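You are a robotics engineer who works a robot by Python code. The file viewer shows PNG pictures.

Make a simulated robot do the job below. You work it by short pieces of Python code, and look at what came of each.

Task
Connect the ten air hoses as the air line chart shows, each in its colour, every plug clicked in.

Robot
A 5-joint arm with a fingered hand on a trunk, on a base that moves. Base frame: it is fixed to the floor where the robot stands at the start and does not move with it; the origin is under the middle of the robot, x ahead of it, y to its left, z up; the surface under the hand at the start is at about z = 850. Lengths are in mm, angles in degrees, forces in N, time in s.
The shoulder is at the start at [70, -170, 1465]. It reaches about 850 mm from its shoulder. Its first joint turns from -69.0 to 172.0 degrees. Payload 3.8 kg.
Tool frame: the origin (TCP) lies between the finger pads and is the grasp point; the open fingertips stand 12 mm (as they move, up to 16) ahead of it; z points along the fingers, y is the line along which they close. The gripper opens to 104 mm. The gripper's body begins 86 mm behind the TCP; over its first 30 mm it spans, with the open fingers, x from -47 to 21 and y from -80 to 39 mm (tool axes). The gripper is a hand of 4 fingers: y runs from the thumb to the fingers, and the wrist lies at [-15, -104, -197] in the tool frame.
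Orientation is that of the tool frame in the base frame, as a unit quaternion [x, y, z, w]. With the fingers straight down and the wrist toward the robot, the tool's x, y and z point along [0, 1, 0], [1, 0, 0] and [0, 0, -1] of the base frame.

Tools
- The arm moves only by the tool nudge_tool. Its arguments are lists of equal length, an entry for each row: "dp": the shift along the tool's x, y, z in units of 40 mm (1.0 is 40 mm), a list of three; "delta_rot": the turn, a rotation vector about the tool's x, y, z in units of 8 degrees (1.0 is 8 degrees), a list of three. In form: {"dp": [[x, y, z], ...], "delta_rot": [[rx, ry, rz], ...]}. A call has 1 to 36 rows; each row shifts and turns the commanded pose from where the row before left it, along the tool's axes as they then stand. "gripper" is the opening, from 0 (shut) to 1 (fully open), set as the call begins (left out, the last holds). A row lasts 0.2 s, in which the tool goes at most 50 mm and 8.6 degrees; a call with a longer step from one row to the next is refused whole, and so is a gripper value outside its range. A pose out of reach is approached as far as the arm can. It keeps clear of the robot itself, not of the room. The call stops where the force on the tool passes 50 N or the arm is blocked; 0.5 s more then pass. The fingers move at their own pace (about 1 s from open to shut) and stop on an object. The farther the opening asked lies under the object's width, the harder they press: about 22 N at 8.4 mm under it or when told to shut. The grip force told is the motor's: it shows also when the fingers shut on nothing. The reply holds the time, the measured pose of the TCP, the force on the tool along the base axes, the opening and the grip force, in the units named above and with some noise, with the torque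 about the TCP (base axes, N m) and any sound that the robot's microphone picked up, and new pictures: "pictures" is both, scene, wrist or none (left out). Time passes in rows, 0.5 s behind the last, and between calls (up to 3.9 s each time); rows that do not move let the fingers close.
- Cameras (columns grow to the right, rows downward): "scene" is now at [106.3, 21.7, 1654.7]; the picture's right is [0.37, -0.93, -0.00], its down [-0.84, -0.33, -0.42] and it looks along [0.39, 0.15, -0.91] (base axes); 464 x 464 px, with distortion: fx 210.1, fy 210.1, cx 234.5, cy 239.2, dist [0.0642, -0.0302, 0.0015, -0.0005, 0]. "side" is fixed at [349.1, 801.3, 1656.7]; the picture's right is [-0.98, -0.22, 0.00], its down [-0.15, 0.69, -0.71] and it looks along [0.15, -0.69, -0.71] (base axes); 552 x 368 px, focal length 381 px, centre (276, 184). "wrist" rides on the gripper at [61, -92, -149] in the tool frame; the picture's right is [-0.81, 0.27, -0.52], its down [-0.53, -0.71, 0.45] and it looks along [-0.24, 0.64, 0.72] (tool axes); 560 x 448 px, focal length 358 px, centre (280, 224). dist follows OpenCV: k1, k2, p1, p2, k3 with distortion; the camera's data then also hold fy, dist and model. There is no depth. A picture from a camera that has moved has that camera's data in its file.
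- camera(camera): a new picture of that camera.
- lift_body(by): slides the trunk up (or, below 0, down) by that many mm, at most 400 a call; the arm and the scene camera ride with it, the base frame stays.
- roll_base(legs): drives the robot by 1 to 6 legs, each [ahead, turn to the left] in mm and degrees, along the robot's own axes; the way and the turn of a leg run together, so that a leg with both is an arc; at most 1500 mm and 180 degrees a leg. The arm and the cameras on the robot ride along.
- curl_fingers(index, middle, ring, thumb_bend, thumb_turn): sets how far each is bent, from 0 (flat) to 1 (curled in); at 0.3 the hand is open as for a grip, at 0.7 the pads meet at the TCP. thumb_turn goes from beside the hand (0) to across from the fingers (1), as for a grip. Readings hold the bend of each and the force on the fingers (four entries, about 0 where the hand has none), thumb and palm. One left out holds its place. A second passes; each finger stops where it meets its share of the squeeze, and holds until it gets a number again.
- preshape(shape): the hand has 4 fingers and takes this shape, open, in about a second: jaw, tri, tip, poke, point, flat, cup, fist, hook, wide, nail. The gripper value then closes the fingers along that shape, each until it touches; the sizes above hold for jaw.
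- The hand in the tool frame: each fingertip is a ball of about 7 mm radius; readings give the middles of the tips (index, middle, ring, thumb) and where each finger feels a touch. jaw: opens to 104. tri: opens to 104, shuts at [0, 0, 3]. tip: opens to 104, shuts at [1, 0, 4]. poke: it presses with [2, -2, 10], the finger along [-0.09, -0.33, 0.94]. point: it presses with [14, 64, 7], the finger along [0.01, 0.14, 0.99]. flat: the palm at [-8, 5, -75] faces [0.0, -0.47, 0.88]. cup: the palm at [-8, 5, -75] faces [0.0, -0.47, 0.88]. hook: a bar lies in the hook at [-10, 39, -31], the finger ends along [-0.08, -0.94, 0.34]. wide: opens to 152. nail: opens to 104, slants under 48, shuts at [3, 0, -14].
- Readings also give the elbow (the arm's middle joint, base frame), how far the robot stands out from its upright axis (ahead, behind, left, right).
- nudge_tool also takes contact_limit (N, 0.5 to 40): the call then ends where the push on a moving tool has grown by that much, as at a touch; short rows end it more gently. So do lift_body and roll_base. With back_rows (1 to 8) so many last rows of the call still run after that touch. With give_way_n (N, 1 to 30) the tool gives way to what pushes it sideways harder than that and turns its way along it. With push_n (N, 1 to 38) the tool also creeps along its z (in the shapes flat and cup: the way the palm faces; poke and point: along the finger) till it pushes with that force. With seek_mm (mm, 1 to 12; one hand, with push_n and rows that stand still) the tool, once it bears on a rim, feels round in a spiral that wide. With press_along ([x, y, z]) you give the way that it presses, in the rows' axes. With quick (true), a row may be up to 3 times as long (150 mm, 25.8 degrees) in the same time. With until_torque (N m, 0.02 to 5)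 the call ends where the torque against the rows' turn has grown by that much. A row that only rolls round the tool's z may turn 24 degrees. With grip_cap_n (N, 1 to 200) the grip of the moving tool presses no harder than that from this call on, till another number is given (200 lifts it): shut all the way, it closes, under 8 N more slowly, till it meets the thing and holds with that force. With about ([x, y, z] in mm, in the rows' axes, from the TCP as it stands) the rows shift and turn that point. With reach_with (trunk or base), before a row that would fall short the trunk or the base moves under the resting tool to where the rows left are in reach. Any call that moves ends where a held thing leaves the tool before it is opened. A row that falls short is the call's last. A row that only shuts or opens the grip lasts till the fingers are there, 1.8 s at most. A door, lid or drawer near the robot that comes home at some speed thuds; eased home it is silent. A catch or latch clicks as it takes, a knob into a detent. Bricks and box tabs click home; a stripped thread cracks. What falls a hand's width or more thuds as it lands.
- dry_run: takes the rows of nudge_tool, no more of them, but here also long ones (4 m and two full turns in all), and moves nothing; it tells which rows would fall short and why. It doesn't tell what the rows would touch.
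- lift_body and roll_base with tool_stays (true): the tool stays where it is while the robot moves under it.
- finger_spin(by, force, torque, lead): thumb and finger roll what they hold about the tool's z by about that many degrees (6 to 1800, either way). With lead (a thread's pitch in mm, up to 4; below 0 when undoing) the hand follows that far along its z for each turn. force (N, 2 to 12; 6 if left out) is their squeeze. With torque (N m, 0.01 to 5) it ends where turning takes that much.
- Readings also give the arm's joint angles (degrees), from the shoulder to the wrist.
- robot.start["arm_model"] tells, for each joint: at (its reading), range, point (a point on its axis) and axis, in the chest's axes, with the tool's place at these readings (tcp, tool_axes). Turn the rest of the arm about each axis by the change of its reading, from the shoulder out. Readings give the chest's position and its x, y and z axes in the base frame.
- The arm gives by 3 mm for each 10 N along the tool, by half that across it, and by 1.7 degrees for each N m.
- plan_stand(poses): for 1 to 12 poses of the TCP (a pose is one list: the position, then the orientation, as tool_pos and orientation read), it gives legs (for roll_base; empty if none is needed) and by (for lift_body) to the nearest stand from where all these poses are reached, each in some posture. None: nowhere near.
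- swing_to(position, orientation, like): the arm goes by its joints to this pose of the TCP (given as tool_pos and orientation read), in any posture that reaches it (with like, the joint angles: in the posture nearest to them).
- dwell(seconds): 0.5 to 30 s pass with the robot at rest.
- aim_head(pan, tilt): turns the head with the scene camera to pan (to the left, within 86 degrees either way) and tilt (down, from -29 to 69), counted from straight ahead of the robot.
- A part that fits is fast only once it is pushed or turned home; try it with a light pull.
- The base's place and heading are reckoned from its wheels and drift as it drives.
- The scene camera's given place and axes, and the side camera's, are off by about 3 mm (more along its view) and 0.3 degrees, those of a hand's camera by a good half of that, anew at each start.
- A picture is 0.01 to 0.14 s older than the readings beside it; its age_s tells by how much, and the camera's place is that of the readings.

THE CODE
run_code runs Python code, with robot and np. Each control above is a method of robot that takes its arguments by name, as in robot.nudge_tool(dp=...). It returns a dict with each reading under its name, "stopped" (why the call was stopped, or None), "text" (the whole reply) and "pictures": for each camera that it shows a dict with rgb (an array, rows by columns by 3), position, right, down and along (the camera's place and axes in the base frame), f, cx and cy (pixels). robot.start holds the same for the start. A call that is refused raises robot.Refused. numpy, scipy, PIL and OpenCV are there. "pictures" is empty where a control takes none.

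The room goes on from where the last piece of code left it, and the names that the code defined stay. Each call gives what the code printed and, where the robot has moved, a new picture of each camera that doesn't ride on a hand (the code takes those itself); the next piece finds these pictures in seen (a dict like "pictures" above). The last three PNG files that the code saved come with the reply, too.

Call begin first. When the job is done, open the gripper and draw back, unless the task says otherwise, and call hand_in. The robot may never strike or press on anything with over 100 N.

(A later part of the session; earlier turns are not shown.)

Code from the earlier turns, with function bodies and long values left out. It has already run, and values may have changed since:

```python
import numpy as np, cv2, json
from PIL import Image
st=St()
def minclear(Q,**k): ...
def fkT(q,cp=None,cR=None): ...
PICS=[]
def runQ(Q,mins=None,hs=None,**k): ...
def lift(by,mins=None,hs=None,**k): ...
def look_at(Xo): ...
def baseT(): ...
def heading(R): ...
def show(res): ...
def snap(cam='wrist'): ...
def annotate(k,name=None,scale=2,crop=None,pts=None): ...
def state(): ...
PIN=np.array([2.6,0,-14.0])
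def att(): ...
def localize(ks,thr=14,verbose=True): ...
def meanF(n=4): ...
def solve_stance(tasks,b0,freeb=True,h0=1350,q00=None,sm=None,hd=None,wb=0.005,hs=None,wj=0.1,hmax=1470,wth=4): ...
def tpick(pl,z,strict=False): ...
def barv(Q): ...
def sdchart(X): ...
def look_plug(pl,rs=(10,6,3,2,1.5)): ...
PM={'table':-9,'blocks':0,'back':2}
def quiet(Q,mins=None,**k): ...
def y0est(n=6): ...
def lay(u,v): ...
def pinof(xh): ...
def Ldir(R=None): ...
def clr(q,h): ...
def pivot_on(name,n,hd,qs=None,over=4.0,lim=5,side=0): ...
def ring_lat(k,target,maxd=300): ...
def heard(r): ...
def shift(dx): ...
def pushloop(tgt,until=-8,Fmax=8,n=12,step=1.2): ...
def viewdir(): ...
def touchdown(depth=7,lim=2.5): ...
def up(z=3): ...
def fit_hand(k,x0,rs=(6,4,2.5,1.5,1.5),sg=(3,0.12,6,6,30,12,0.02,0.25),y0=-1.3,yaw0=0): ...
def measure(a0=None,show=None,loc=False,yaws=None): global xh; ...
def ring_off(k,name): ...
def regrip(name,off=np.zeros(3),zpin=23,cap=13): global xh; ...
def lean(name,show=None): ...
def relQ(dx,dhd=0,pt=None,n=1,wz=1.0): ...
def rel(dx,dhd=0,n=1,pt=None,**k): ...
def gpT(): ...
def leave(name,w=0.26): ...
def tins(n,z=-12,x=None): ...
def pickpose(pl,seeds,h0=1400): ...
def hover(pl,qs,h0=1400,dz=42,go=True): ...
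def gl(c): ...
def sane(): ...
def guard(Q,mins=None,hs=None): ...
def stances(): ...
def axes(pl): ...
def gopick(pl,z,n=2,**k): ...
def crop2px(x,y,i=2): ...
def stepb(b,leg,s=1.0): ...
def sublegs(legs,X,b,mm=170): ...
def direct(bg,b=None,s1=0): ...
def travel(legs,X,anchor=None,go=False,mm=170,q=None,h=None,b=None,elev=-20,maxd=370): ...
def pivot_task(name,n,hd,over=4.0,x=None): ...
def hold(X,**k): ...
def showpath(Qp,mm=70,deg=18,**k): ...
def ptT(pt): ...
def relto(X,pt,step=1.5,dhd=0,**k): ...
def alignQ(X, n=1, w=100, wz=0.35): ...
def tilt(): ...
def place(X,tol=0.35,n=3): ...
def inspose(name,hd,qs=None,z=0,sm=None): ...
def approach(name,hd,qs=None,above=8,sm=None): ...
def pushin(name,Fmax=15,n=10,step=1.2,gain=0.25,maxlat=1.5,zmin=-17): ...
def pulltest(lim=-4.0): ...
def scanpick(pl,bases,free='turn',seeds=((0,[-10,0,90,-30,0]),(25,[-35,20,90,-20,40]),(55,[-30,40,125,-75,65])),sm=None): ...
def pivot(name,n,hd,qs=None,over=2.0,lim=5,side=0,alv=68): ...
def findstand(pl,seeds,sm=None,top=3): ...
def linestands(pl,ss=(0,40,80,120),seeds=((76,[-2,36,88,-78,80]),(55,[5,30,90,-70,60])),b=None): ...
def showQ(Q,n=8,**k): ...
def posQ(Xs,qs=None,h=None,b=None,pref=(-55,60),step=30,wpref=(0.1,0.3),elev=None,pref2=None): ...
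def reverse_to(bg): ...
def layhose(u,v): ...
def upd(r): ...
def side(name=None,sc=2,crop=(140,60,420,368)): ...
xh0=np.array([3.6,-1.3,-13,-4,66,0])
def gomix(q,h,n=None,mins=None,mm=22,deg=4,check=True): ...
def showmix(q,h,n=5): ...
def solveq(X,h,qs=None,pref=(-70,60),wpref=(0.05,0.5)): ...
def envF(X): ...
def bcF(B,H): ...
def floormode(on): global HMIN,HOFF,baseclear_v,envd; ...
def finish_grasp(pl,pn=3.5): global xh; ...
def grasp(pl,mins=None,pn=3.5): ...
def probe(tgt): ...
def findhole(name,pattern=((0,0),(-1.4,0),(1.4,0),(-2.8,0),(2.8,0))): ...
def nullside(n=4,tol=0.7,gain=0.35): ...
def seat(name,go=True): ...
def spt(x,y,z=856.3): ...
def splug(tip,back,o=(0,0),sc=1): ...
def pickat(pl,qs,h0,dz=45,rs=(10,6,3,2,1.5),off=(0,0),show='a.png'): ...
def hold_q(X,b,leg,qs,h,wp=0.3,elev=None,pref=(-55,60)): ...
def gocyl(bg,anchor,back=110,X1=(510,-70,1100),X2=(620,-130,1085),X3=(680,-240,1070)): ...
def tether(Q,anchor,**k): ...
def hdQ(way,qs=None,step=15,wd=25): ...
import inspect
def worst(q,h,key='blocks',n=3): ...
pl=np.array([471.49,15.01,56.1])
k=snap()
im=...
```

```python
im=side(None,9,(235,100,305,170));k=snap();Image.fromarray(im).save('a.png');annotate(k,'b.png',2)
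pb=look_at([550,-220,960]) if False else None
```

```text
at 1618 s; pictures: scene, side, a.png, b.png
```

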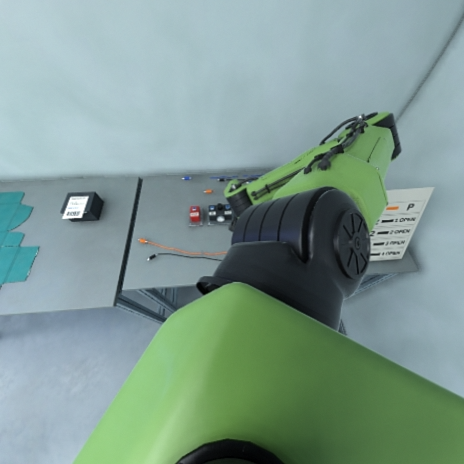

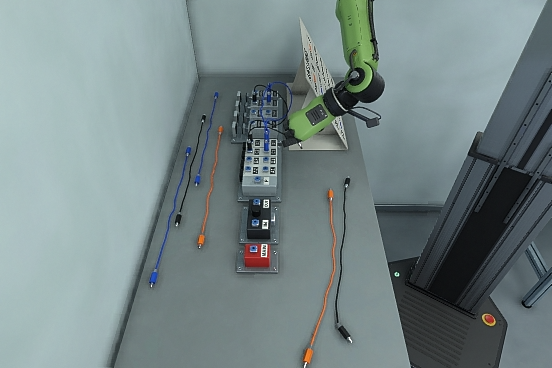

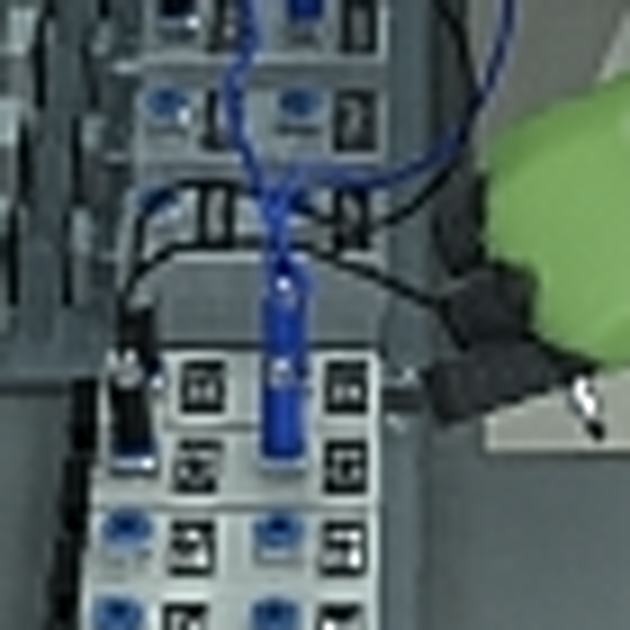

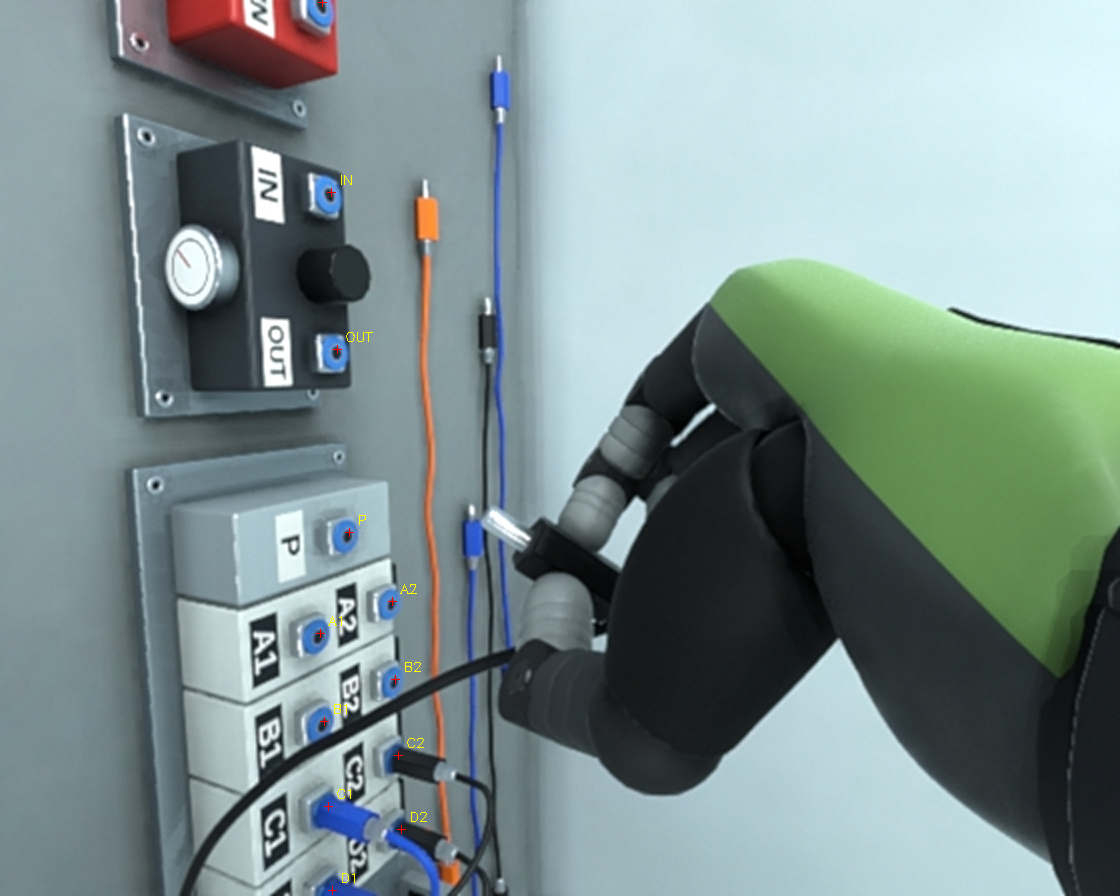

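```python
hold([490,-140,1075]);k=snap();annotate(k,'b.png',2);side('a.png',7,(235,80,325,170));state()
```

```text
hold [-48.  70. 113. -90.  59.] [ 492. -139. 1073.] 89
  pin [ 487.78 -136.23 1073.97] F [0.3, 0.4, -0.1] [0.05, -0.03, 0.08] w 7.0 ff 10.6 [8.9, 0.1, 0.0, 0.0, 8.9, 0.0] tips [[5.1, 8.7, -14.3], [3.7, -13.7, -14.5]] touch [[4.7, 4.6, -14.7], None, None, [3.5, -9.4, -13.9]] h 1487.1
at 1620 s; pictures: scene, side, b.png, a.png
```

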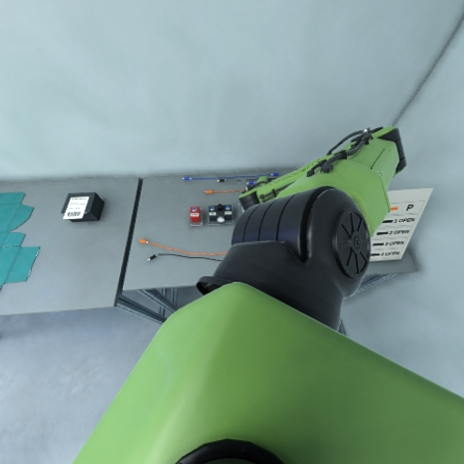

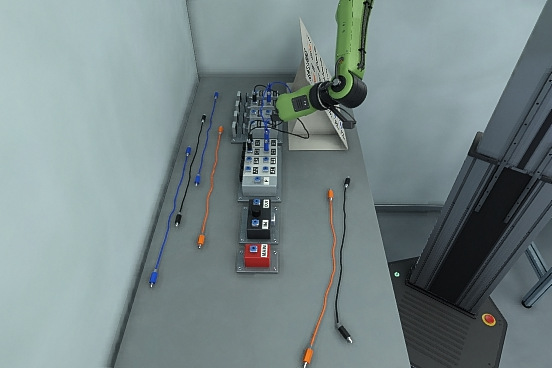

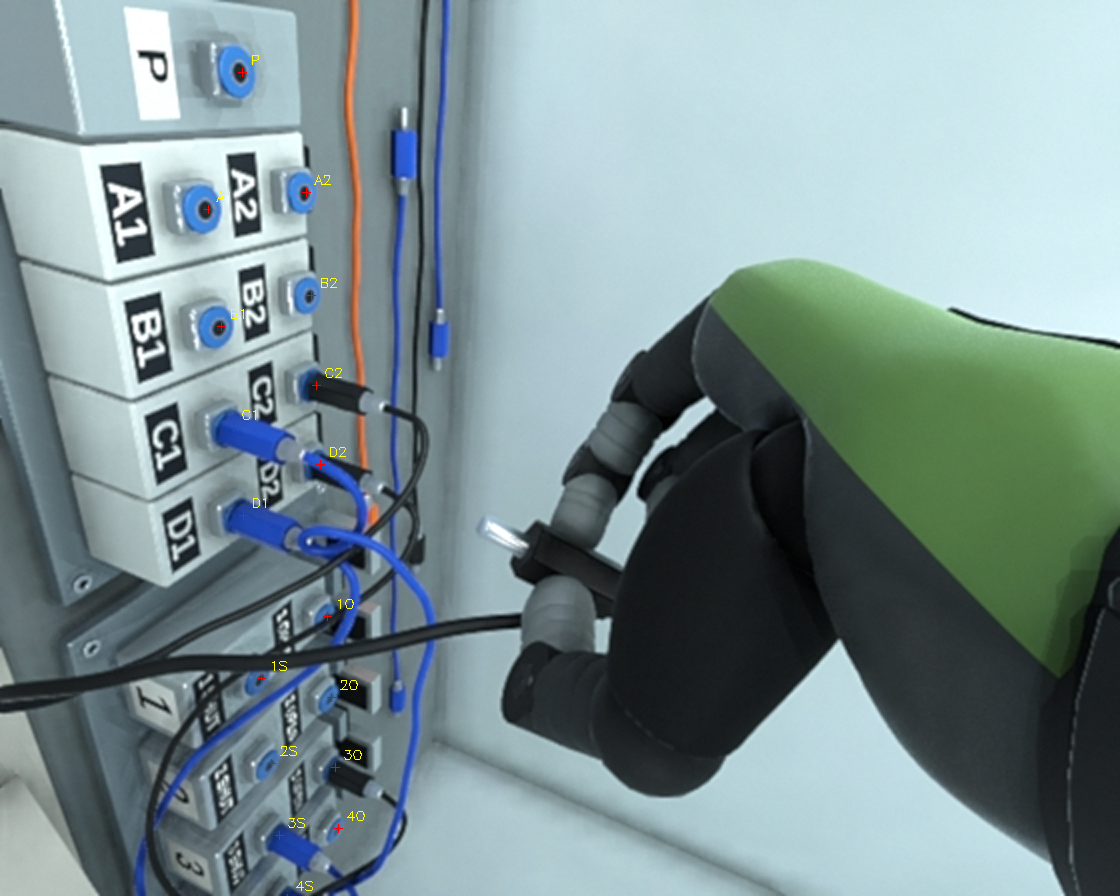

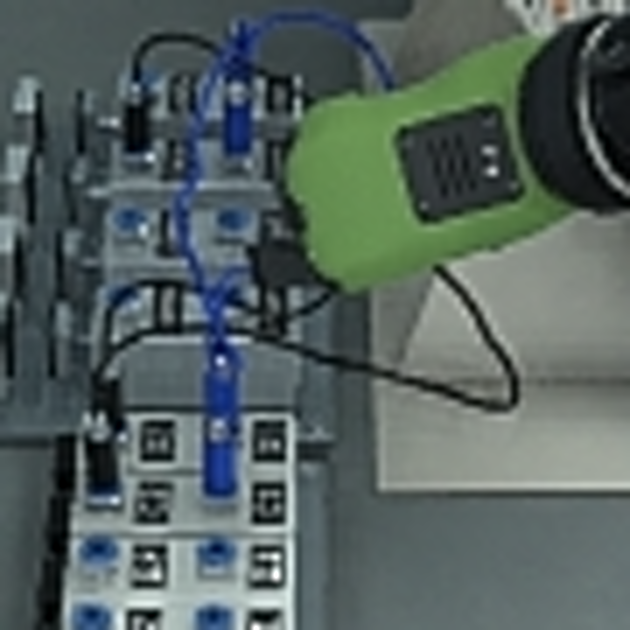

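```python
hold([475,-40,1085])
bg=[177,-18,35]
q_,b_=travel([[-110.,0]],[470,-40,1085],'C2')
lg=direct(bg,b_);print(lg)
q_,b_=travel(lg[:1],(510,-70,1100),'C2',q=q_,b=b_);q_,b_=travel(lg[1:2],(620,-130,1085),'C2',q=q_,b=b_);q_,b_=travel(lg[2:],(680,-240,1070),'C2',q=q_,b=b_)
```

```text
hold [-47.  74. 122. -79.  59.] [ 476.  -39. 1084.] 170
[-110.    0.] [-46.  78. 118. -65.  60.] [ 500.    7. 1084.] [ 441.  -86. 1084.] clr 119 tether 249 base 84
[[0.0, -46.493913206139894], [346.55922972163035, 0.0], [0.0, 23.501333931173036]]
[  0. -12.] [-23.  63. 107. -54.  60.] [ 505.   -2. 1100.] [ 508. -138. 1100.] clr 70 tether 249 base 84
[  0. -12.] [ -1.  37. 103. -61.  58.] [ 505.   -0. 1101.] [ 509. -137. 1101.] clr 60 tether 251 base 84
[  0. -12.] [ 17.  18.  95. -72.  55.] [ 507.    3. 1103.] [ 511. -134. 1103.] clr 60 tether 254 base 84
[  0. -12.] [ 32.   4.  78. -82.  53.] [ 510.    4. 1101.] [ 515. -134. 1101.] clr 60 tether 252 base 84
[116.   0.] [ 34.   5.  68. -63.  59.] [ 564. -141. 1085.] [ 677. -118. 1085.] clr 60 tether 171 base 84
[116.   0.] [ 16.   5.  99. -81.  57.] [ 559. -131. 1088.] [ 672. -108. 1088.] clr 58 tether 174 base 165
[116.   0.] [ -4.   4. 124. -83.  57.] [ 550. -110. 1092.] [ 663.  -87. 1092.] clr 57 tether 184 base 86
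[ 0. 12.] [-21.  42. 122. -63.  60.] [ 653. -292. 1074.] [ 699. -189. 1074.] clr 60 tether 183 base 61
[ 0. 12.] [-42.  68. 123. -60.  60.] [ 655. -290. 1070.] [ 700. -187. 1070.] clr 86 tether 179 base 35
at 1621 s; pictures: scene, side
```

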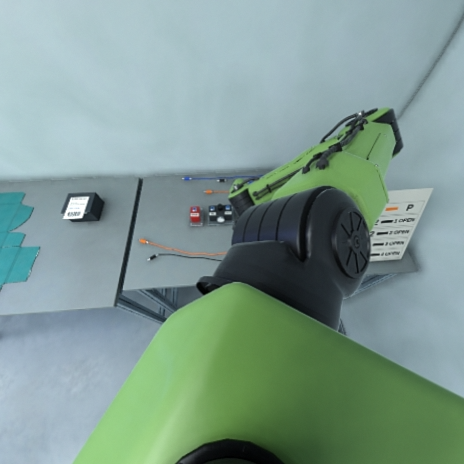

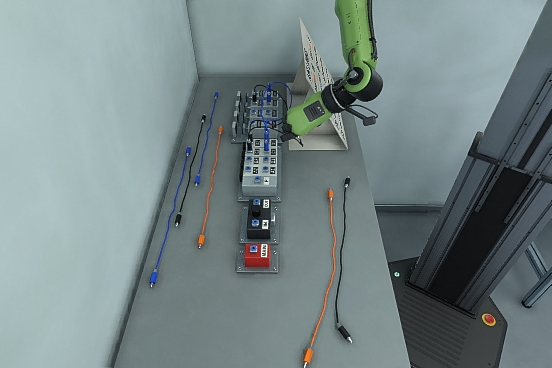

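```python
travel([[-110.,0]],[470,-55,1085],'C2',go=True)
gocyl(bg,'C2',back=0,X1=(510,-90,1100))
k=snap();localize([k]);annotate(k,'b.png',2);side('a.png',7,(205,60,325,170));state();print(baseT(),st.q)
```

```text
base [-166.81  -87.     57.89] {'pin': [437.9, -100.1, 1084.5], 'elev': -68, 'azim': 144, 'hd': 2} [8.8, 8.8] 6.9
  base [-160.85  -84.17   11.59] {'pin': [509.1, -149.2, 1100.9], 'elev': -15, 'azim': 59, 'hd': -5} [8.5, 8.3] 6.4
  base [170.84 -13.99  11.69] {'pin': [651.1, -87.4, 1102.5], 'elev': 8, 'azim': 62, 'hd': 9} [9.4, 9.6] 5.8
  base [173.17 -17.53  34.99] {'pin': [695.7, -188.2, 1071.2], 'elev': -52, 'azim': 113, 'hd': -2} [9.6, 9.6] 5.9
localize: too few 0
  pin [ 695.71 -188.22 1071.23] F [1.6, -0.7, 0.2] [-0.12, -0.14, 0.08] w 5.9 ff 10.0 [9.6, 0.0, 0.1, 0.1, 9.6, 0.0] tips [[3.0, 9.5, -14.1], [3.6, -13.7, -15.2]] touch [[2.5, 5.0, -13.0], None, None, [2.5, -7.5, -13.6]] h 1486.6
[173.19 -17.43  34.99] [-41.3  68.6 123.3 -60.1  59.2]
at 1659 s; pictures: scene, side, b.png, a.png
```

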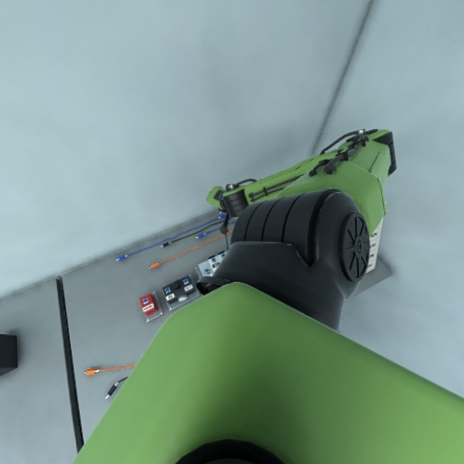

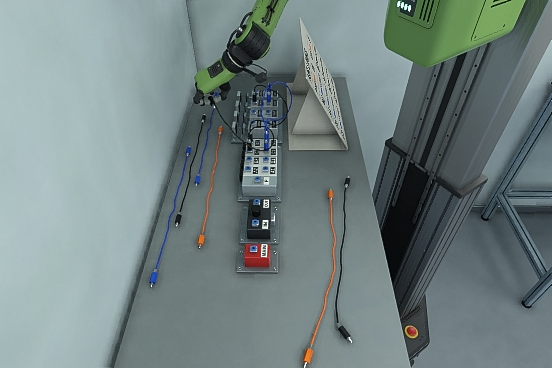

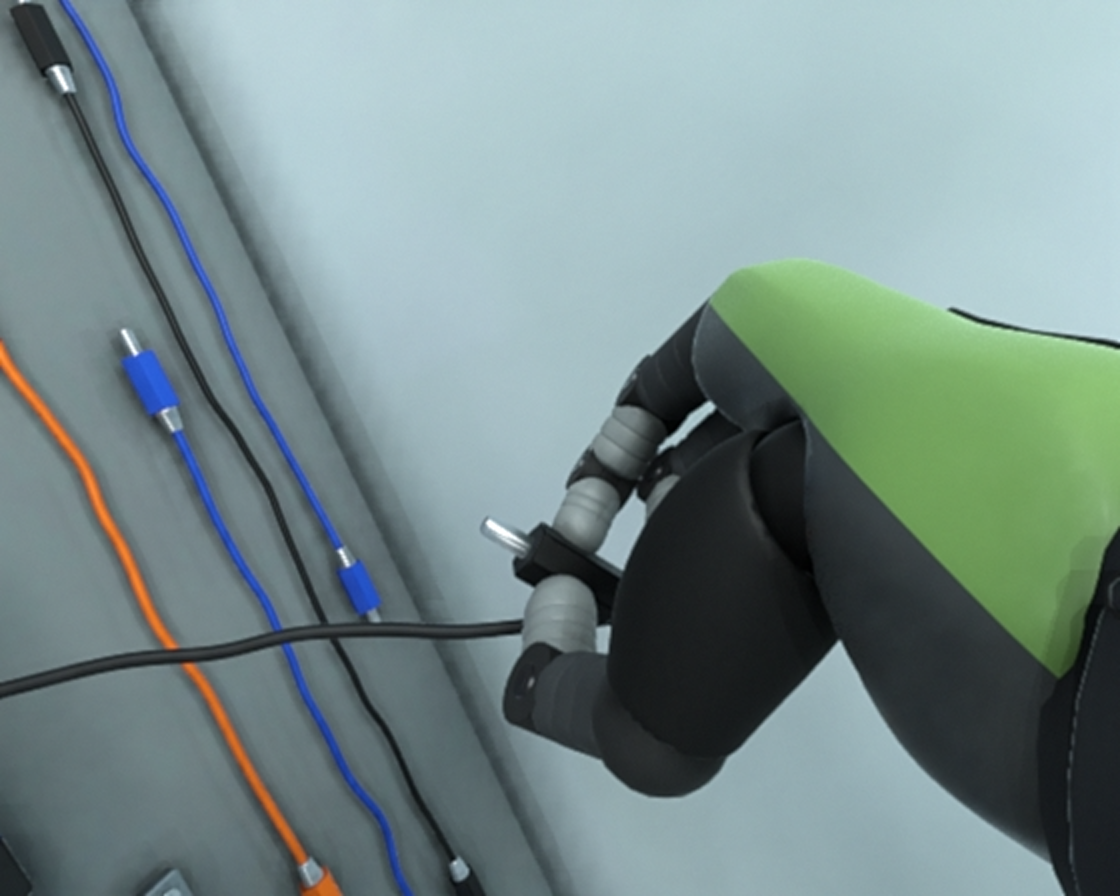

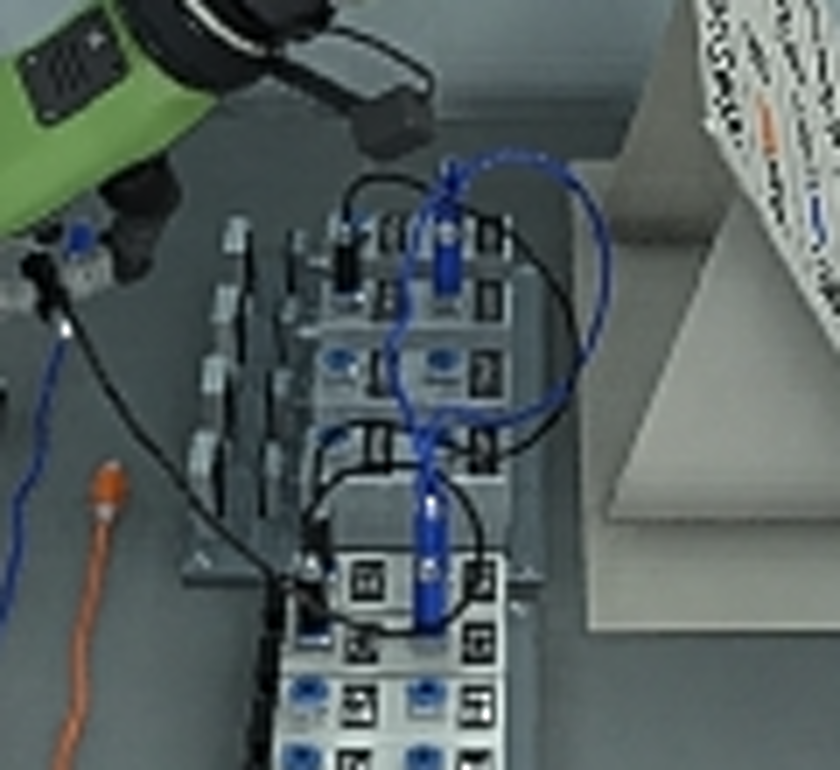

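```python
Q=posQ([(660,-230,1130),(625,-300,1190)],pref=(-65,60));
for x_ in Q: p_,R_=fkT(x_);print(x_.round(),(p_+R_@PIN).round(),round(heading(R_)),list(minclear(x_).values()))
```

```text
[-41.  69. 123. -60.  59.] [ 696. -188. 1071.] -2 [213, 132, 113, 273, 137]
[-45.  75. 128. -68.  59.] [ 684. -202. 1091.] -8 [232, 135, 125, 274, 151]
[-46.  76. 132. -79.  59.] [ 672. -216. 1110.] -17 [251, 136, 136, 274, 166]
[-45.  76. 136. -89.  59.] [ 660. -230. 1130.] -25 [270, 139, 146, 275, 182]
[-47.  78. 138. -96.  57.] [ 652. -248. 1144.] -30 [285, 130, 154, 276, 197]
[ -44.   75.  138. -105.   54.] [ 645. -266. 1157.] -39 [298, 134, 157, 274, 211]
[ -46.   77.  138. -108.   44.] [ 640. -286. 1169.] -42 [306, 113, 165, 275, 225]
[ -53.   83.  138. -108.   30.] [ 636. -305. 1179.] -41 [300, 83, 172, 281, 216]
at 1659 s; pictures: none, as the robot has not moved
```

```python
Q=hdQ([(675,-290,1125,-42),(650,-380,1140,-78)])
for x_ in Q[::2]: p_,R_=fkT(x_);print(x_.round(),(p_+R_@PIN).round(),round(heading(R_)),list(minclear(x_).values()))
Q2=hdQ([(625,-450,1075,-112),(605,-490,1000,-132)],qs=Q[-1])
for x_ in Q2[::2]: p_,R_=fkT(x_);print(x_.round(),(p_+R_@PIN).round(),round(heading(R_)),list(minclear(x_).values()))
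```

```text
[-41.  69. 123. -60.  59.] [ 696. -188. 1071.] -2 [213, 132, 113, 273, 137]
[-43.  71. 125. -67.  57.] [ 692. -207. 1081.] -9 [223, 138, 117, 273, 144]
[-44.  73. 127. -73.  57.] [ 688. -225. 1091.] -17 [232, 134, 120, 273, 153]
[-44.  73. 128. -80.  57.] [ 684. -244. 1101.] -24 [242, 133, 122, 273, 163]
[-43.  73. 128. -87.  57.] [ 681. -262. 1110.] -31 [251, 135, 123, 273, 173]
[-42.  72. 128. -94.  57.] [ 677. -281. 1120.] -38 [261, 137, 125, 274, 185]
[-41.  71. 127. -99.  57.] [ 673. -299. 1126.] -45 [268, 140, 127, 274, 194]
[ -39.   69.  125. -104.   57.] [ 668. -317. 1129.] -51 [271, 141, 131, 275, 201]
[ -38.   68.  123. -108.   56.] [ 663. -335. 1132.] -57 [274, 139, 134, 277, 194]
[ -41.   70.  122. -108.   53.] [ 658. -353. 1135.] -58 [276, 129, 138, 274, 187]
[ -44.   71.  120. -108.   48.] [ 653. -371. 1138.] -59 [277, 114, 141, 272, 181]
[ -45.   72.  119. -108.   46.] [ 651. -381. 1139.] -60 [275, 107, 142, 271, 178]
[ -45.   70.  117. -108.   54.] [ 647. -391. 1129.] -63 [264, 117, 145, 270, 167]
[ -42.   67.  113. -108.   52.] [ 643. -402. 1119.] -67 [254, 120, 145, 272, 157]
[ -40.   64.  109. -108.   49.] [ 639. -413. 1108.] -71 [244, 116, 145, 275, 146]
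[ -37.   62.  105. -108.   46.] [ 635. -424. 1098.] -75 [233, 111, 145, 279, 137]
[ -34.   59.  100. -108.   42.] [ 632. -435. 1088.] -80 [222, 103, 145, 286, 128]
[ -30.   57.   95. -108.   38.] [ 628. -446. 1078.] -85 [211, 96, 145, 277, 120]
[ -24.   53.   85. -108.   33.] [ 623. -458. 1060.] -94 [191, 85, 141, 262, 109]
[   6.   48.   40. -108.   32.] [ 616. -471. 1036.] -128 [166, 100, 47, 224, 87]
[   6.   47.   35. -104.   54.] [ 608. -483. 1012.] -129 [147, 97, 59, 207, 60]
at 1659 s; pictures: none, as the robot has not moved
```

```python
Q=hdQ([(675,-290,1125,-42),(668,-345,1130,-58)])
r=runQ(Q,contact_limit=3);state();k=snap();localize([k]);annotate(k,'b.png',2);side('a.png',7,(205,60,325,170))
```

```text
pin [ 668.45 -345.73 1130.01] F [-0.2, -0.9, -0.3] None w 5.7 ff 9.5 [9.2, 0.0, 0.0, 0.1, 9.0, 0.1] tips [[3.9, 8.5, -13.5], [3.6, -13.7, -15.2]] touch [[3.9, 4.9, -14.0], None, None, [3.0, -7.7, -14.4]] h 1486.6
localize: too few 0
at 1667 s; pictures: scene, side, b.png, a.png
```

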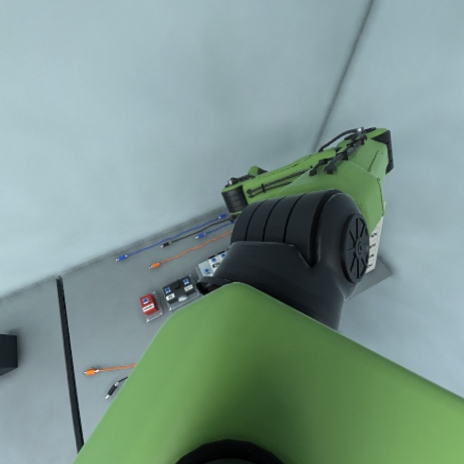

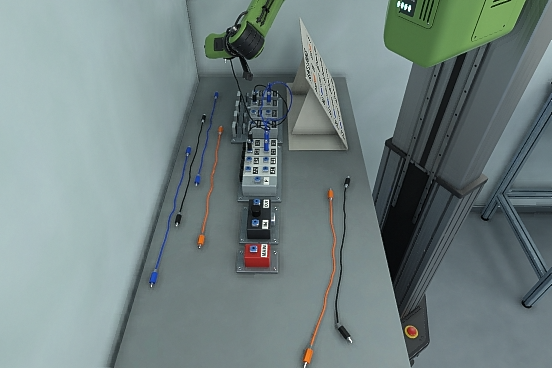

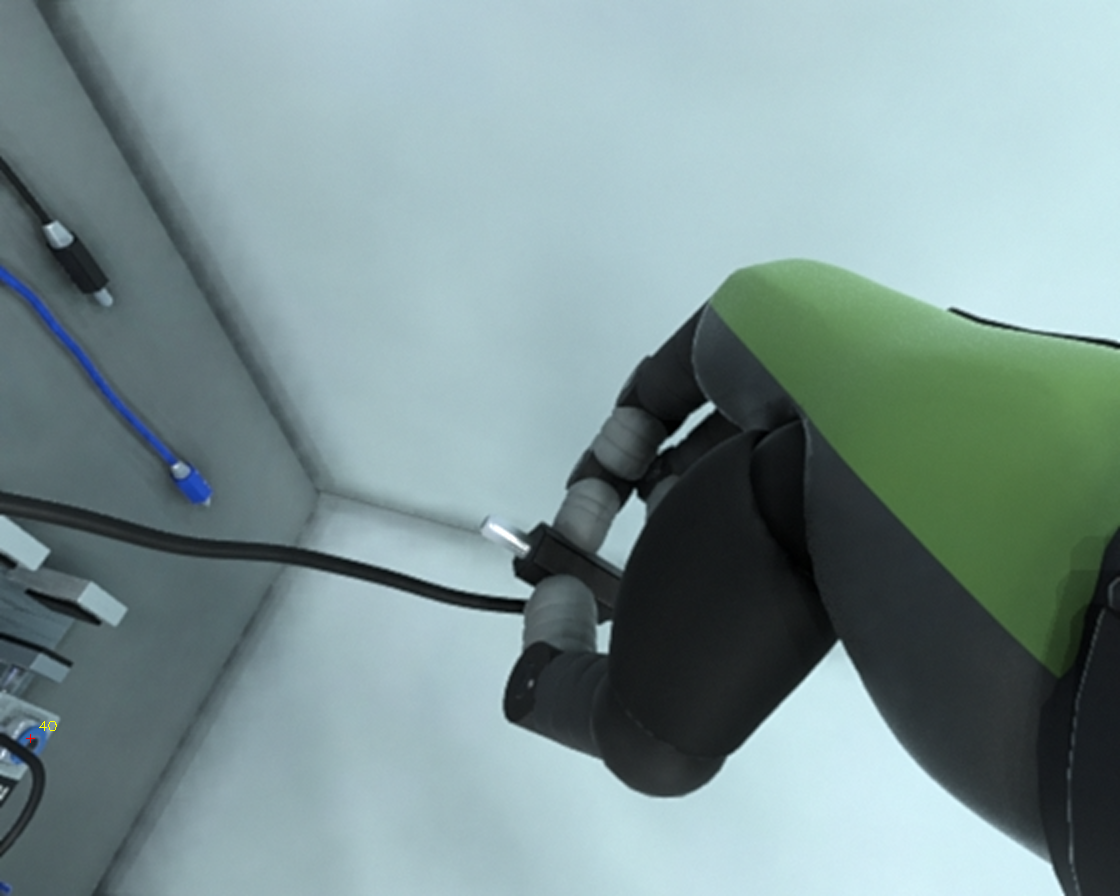

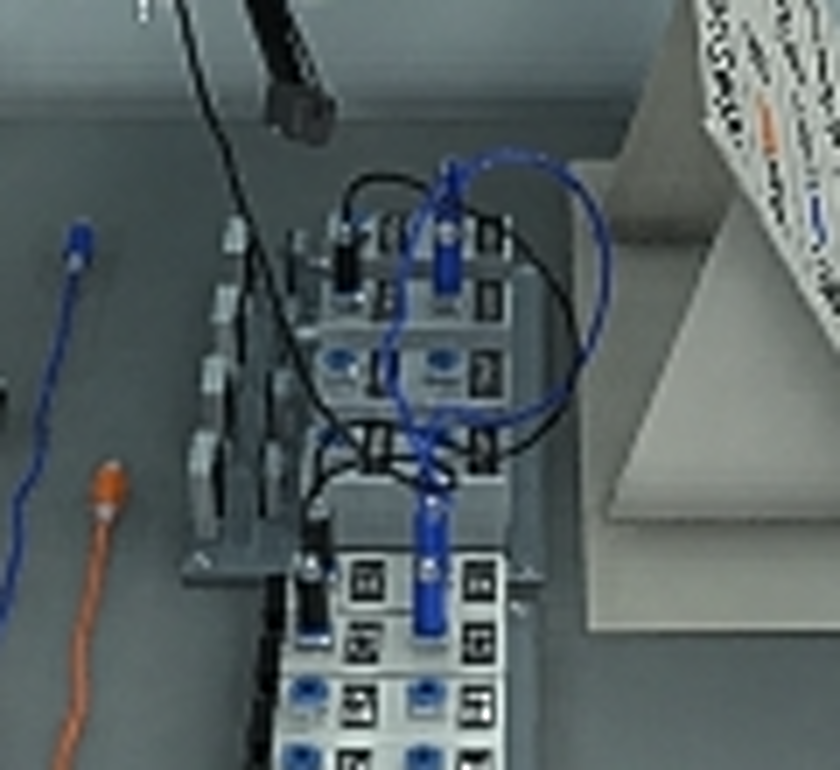

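```python
Q=hdQ([(650,-425,1045,-88)])
for x_ in Q[::3]: p_,R_=fkT(x_);print(x_.round(),(p_+R_@PIN).round(),round(heading(R_)),list(minclear(x_).values()))
r=runQ(Q,contact_limit=3);print(meanF(4));state();k=snap();localize([k]);annotate(k,'b.png',2);side('a.png',7,(205,60,325,170))
```

```text
[ -40.   69.  121. -106.   56.] [ 668. -346. 1130.] -56 [272, 139, 129, 275, 188]
[ -35.   62.  111. -105.   56.] [ 662. -376. 1098.] -67 [240, 122, 128, 282, 160]
[ -28.   56.   99. -106.   56.] [ 655. -405. 1066.] -79 [208, 101, 127, 298, 125]
[-0.28 -0.06  0.09]
  pin [ 649.51 -423.51 1044.48] F [-0.1, 0.3, 0.1] [-0.27, -0.11, 0.09] w 5.7 ff 10.2 [9.1, 0.0, 0.0, 0.1, 8.9, 0.0] tips [[3.9, 8.5, -13.5], [3.6, -13.7, -15.2]] touch [[3.1, 5.4, -12.6], None, None, [2.3, -8.4, -13.6]] h 1486.6
localize: too few 1
at 1674 s; pictures: scene, side, b.png, a.png
```

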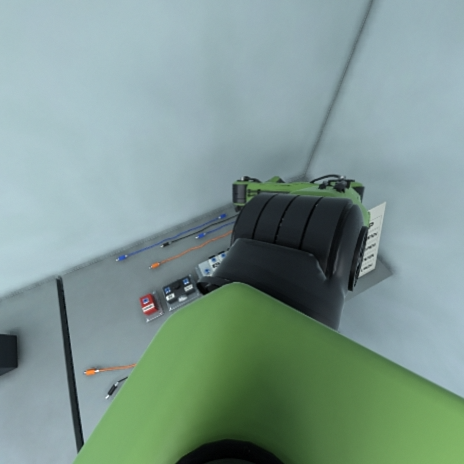

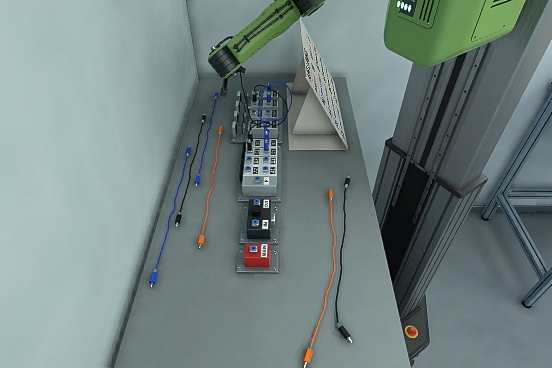

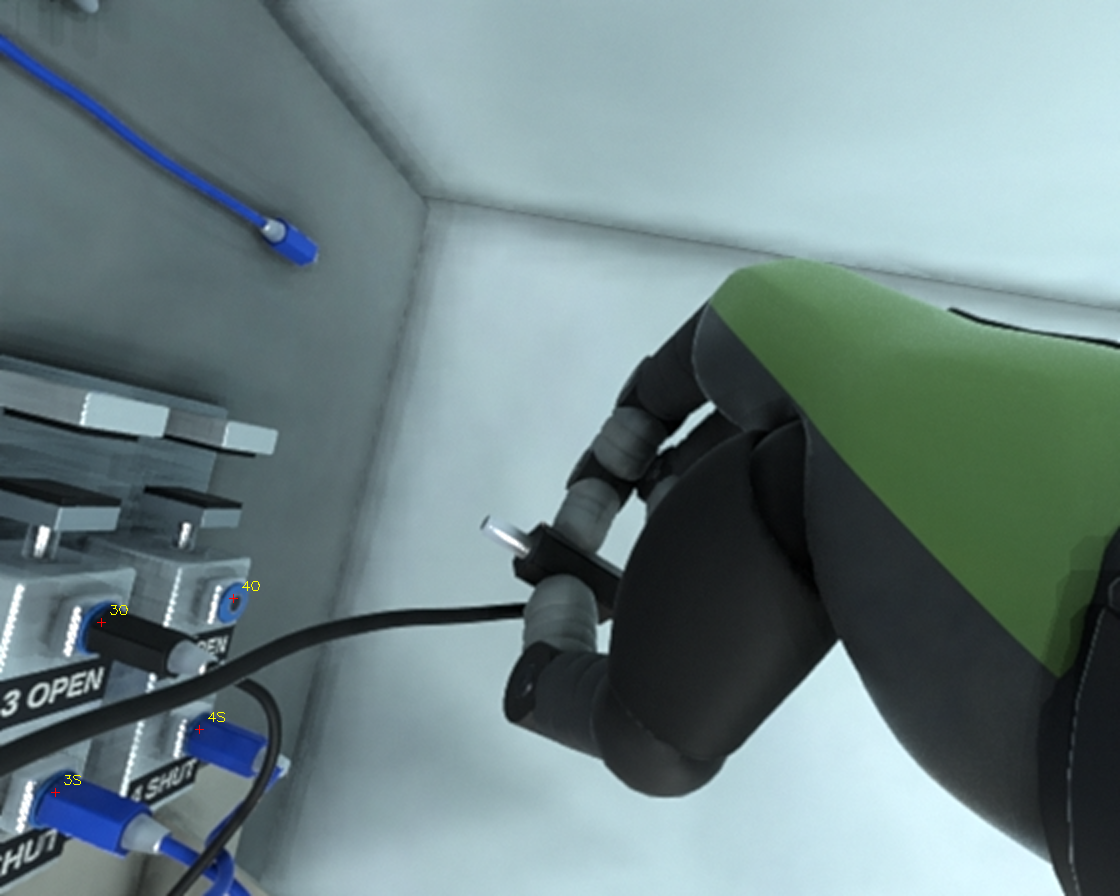

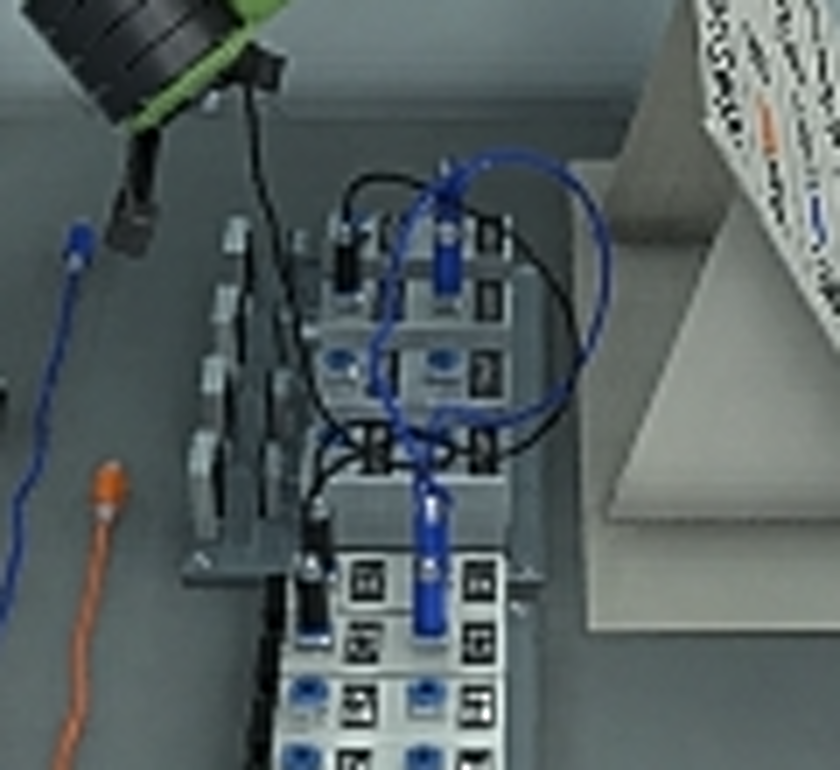

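```python
Q=hdQ([(625,-475,1012,-115)])
for x_ in Q[::3]: p_,R_=fkT(x_);print(x_.round(),(p_+R_@PIN).round(),round(heading(R_)),list(minclear(x_).values()))
r=runQ(Q,contact_limit=3);print(meanF(4));state()
if np.linalg.norm(meanF(4))<1.0:
    Q=hdQ([(600,-500,1000,-132)])
    for x_ in Q[::3]: p_,R_=fkT(x_);print(x_.round(),(p_+R_@PIN).round(),round(heading(R_)),list(minclear(x_).values()))
    r=runQ(Q,contact_limit=3);print(meanF(4));state()
k,im=measure();localize([k]);annotate(k,'b.png',2);side('a.png',7,(205,60,325,170))
```

```text
[ -24.   53.   90. -105.   56.] [ 649. -424. 1045.] -86 [186, 86, 128, 293, 99]
[ -19.   51.   80. -106.   56.] [ 640. -443. 1032.] -96 [174, 76, 126, 268, 83]
[ -11.   48.   67. -107.   55.] [ 631. -462. 1020.] -107 [162, 75, 99, 241, 69]
[0.23 0.22 0.2 ]
  pin [ 624.79 -475.27 1011.85] F [0.5, 0.5, -0.4] [0.19, 0.26, 0.2] w 5.7 ff 10.6 [9.2, 0.0, 0.0, 0.0, 8.8, 0.0] tips [[3.9, 8.5, -13.5], [3.6, -13.7, -15.2]] touch [[3.5, 4.8, -13.8], None, None, [3.1, -8.4, -14.4]] h 1486.6
[  -6.   48.   55. -105.   55.] [ 625. -475. 1012.] -115 [152, 79, 83, 223, 60]
[   3.   47.   38. -102.   55.] [ 610. -490. 1005.] -125 [142, 90, 68, 202, 53]
[ 0.03  0.16 -0.12]
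  pin [ 599.84 -500.25 1000.78] F [0.0, 0.0, -0.3] [0.0, 0.16, -0.12] w 5.8 ff 10.0 [9.2, 0.0, 0.1, 0.0, 9.3, 0.0] tips [[3.9, 8.5, -13.5], [2.8, -12.7, -14.9]] touch [[4.9, 5.5, -13.1], None, None, [3.4, -8.4, -13.5]] h 1486.6
  xh [  2.38  -1.73 -11.17   0.79  90.14 -19.66] inl 0.92 131 [-0.01 -0.25] tip [ 27.38  -1.39 -11.23]
localize: too few 1
at 1681 s; pictures: scene, side, b.png, a.png
```

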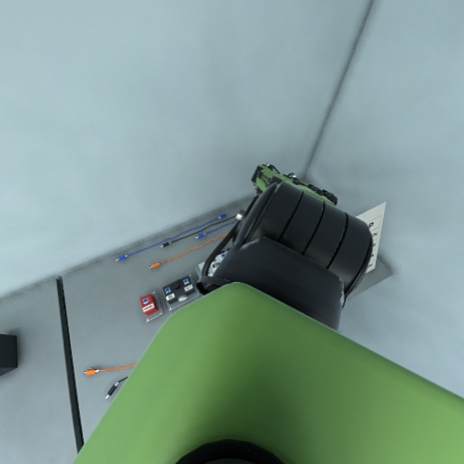

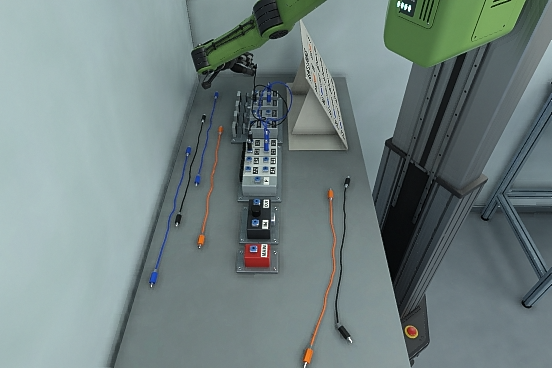

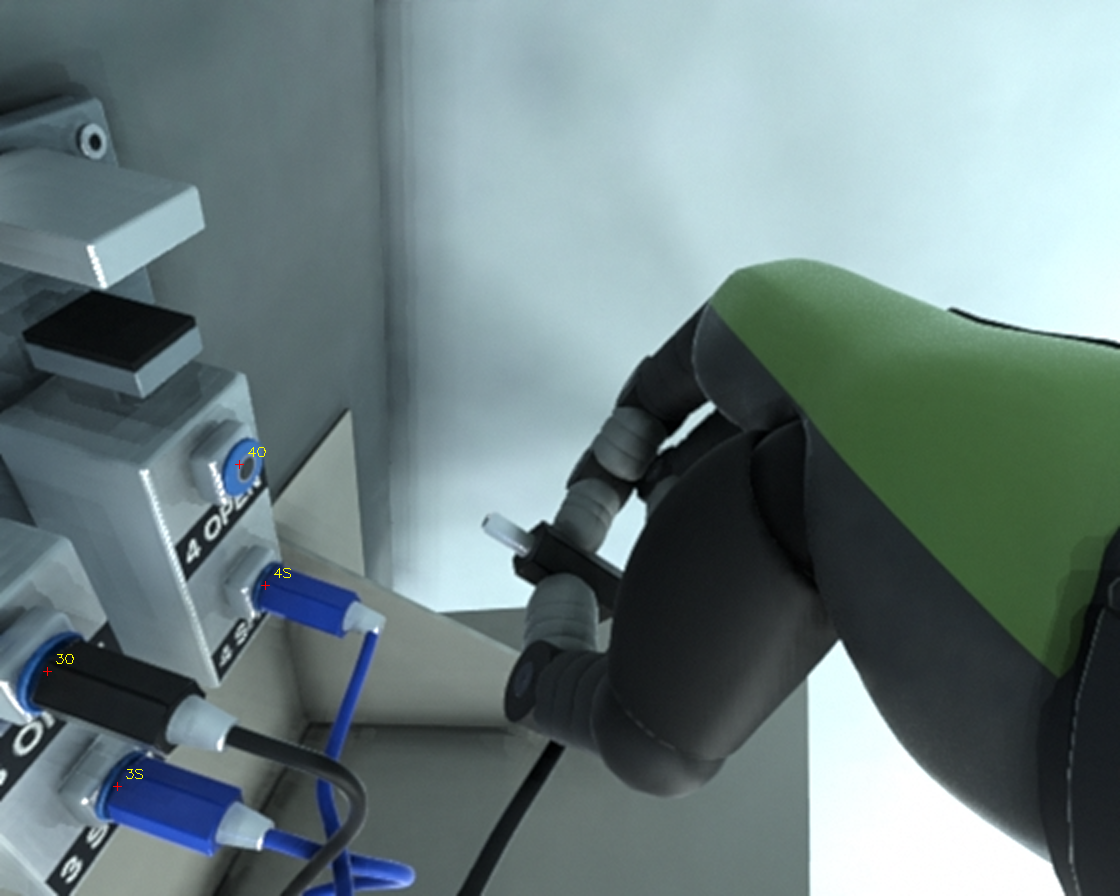

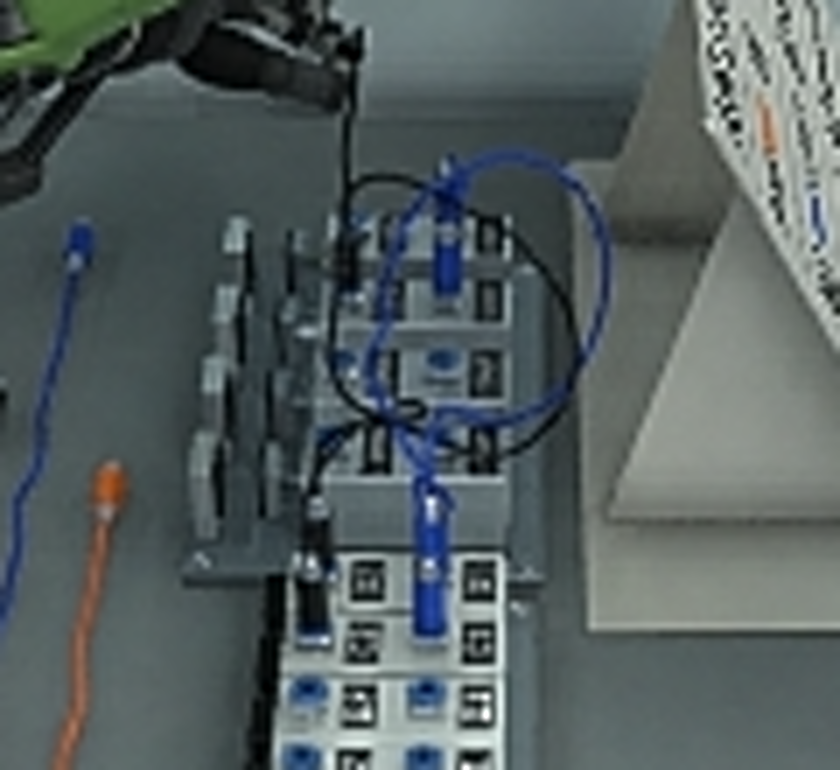

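```python
kA=k
Q=hdQ([(632,-462,1015,-106)]);runQ(Q);meanF(3);kB=snap();runQ(Q[::-1]);meanF(3);kC=snap();localize([kA,kB,kC]);print([PICS[k]['obs'] for k in(kA,kB,kC)],baseT())
annotate(kC,'b.png',2)
```

```text
localize n 3 shift [ 2.25  1.18 -0.   -0.71] rms 0.37 dz -0.42
[[('4O', array([123.45, 234.23]))], [('4O', array([137.97, 265.78]))], [('4O', array([126.33, 234.88]))]] [175.44 -16.26  34.99]
at 1687 s; pictures: scene, side, b.png
```

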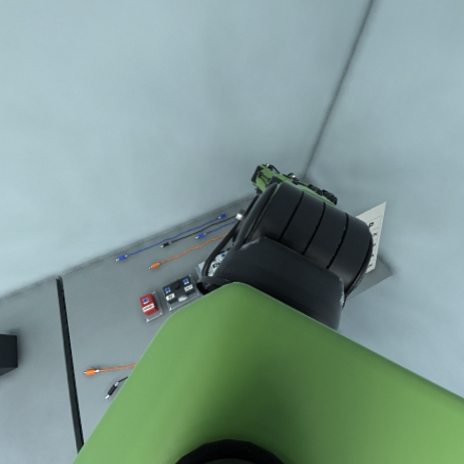

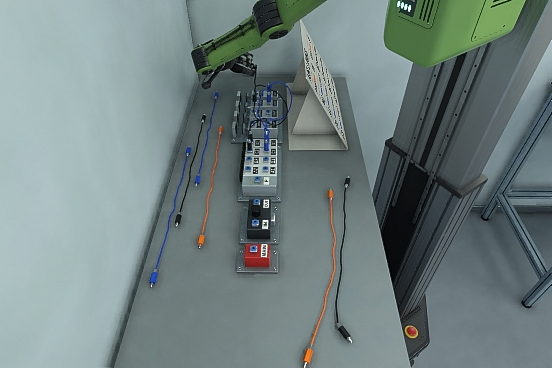

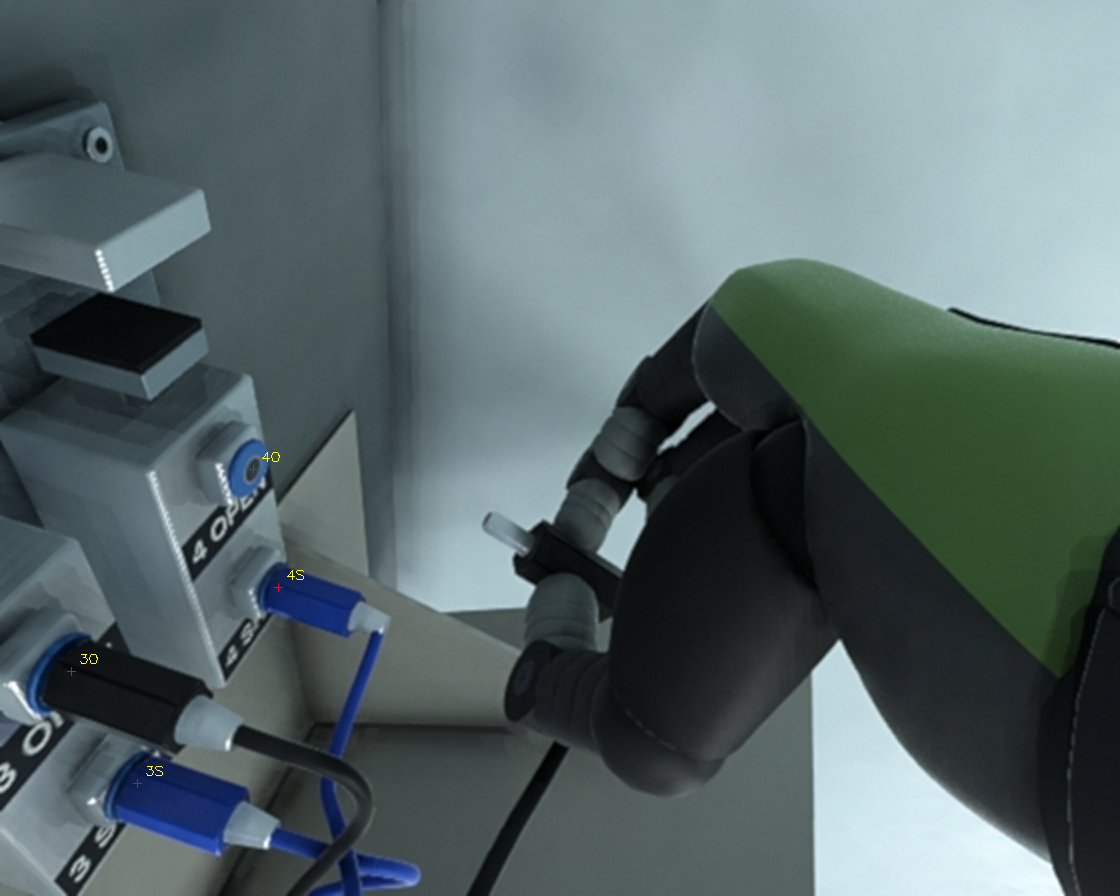

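```python
pivot('4O',(1,0),-138,qs=[13,49,19,-103,53])
```

```text
pivot [  11.   48.   21. -100.   54.] 1399 0.0 -137 L [1.   0.07 0.  ] {'table': 57, 'chart': 55, 'back': 64, 'right': 183, 'blocks': 3}
  xh [  2.31  -1.52 -11.15  -0.23  91.05 -20.64] inl 0.87 130 [-0.01 -0.2 ] tip [ 27.31  -1.62 -11.61]
localize: too few 0
  tip [-15.32  -0.51  -5.85]
  F [-1.73  0.35 -0.37] short 1.4530407267892542
  xh [  1.86  -1.56 -11.7   -0.68  72.72 -13.74] inl 0.96 135 [ 0.   -0.02] tip [25.73 -1.86 -4.28]
  pin [ 583.29 -504.61  948.42] F [-0.5, 0.2, -0.1] [-0.32, 0.08, -0.44] w 5.1 ff 9.9 [9.0, 0.0, 0.1, 0.1, 8.9, 0.1] tips [[3.9, 8.5, -13.5], [3.3, -12.5, -14.8]] touch [[5.4, 4.8, -11.0], None, None, [5.0, -8.2, -13.1]] h 1415.3
at 1699 s; pictures: scene, side, a.png
```

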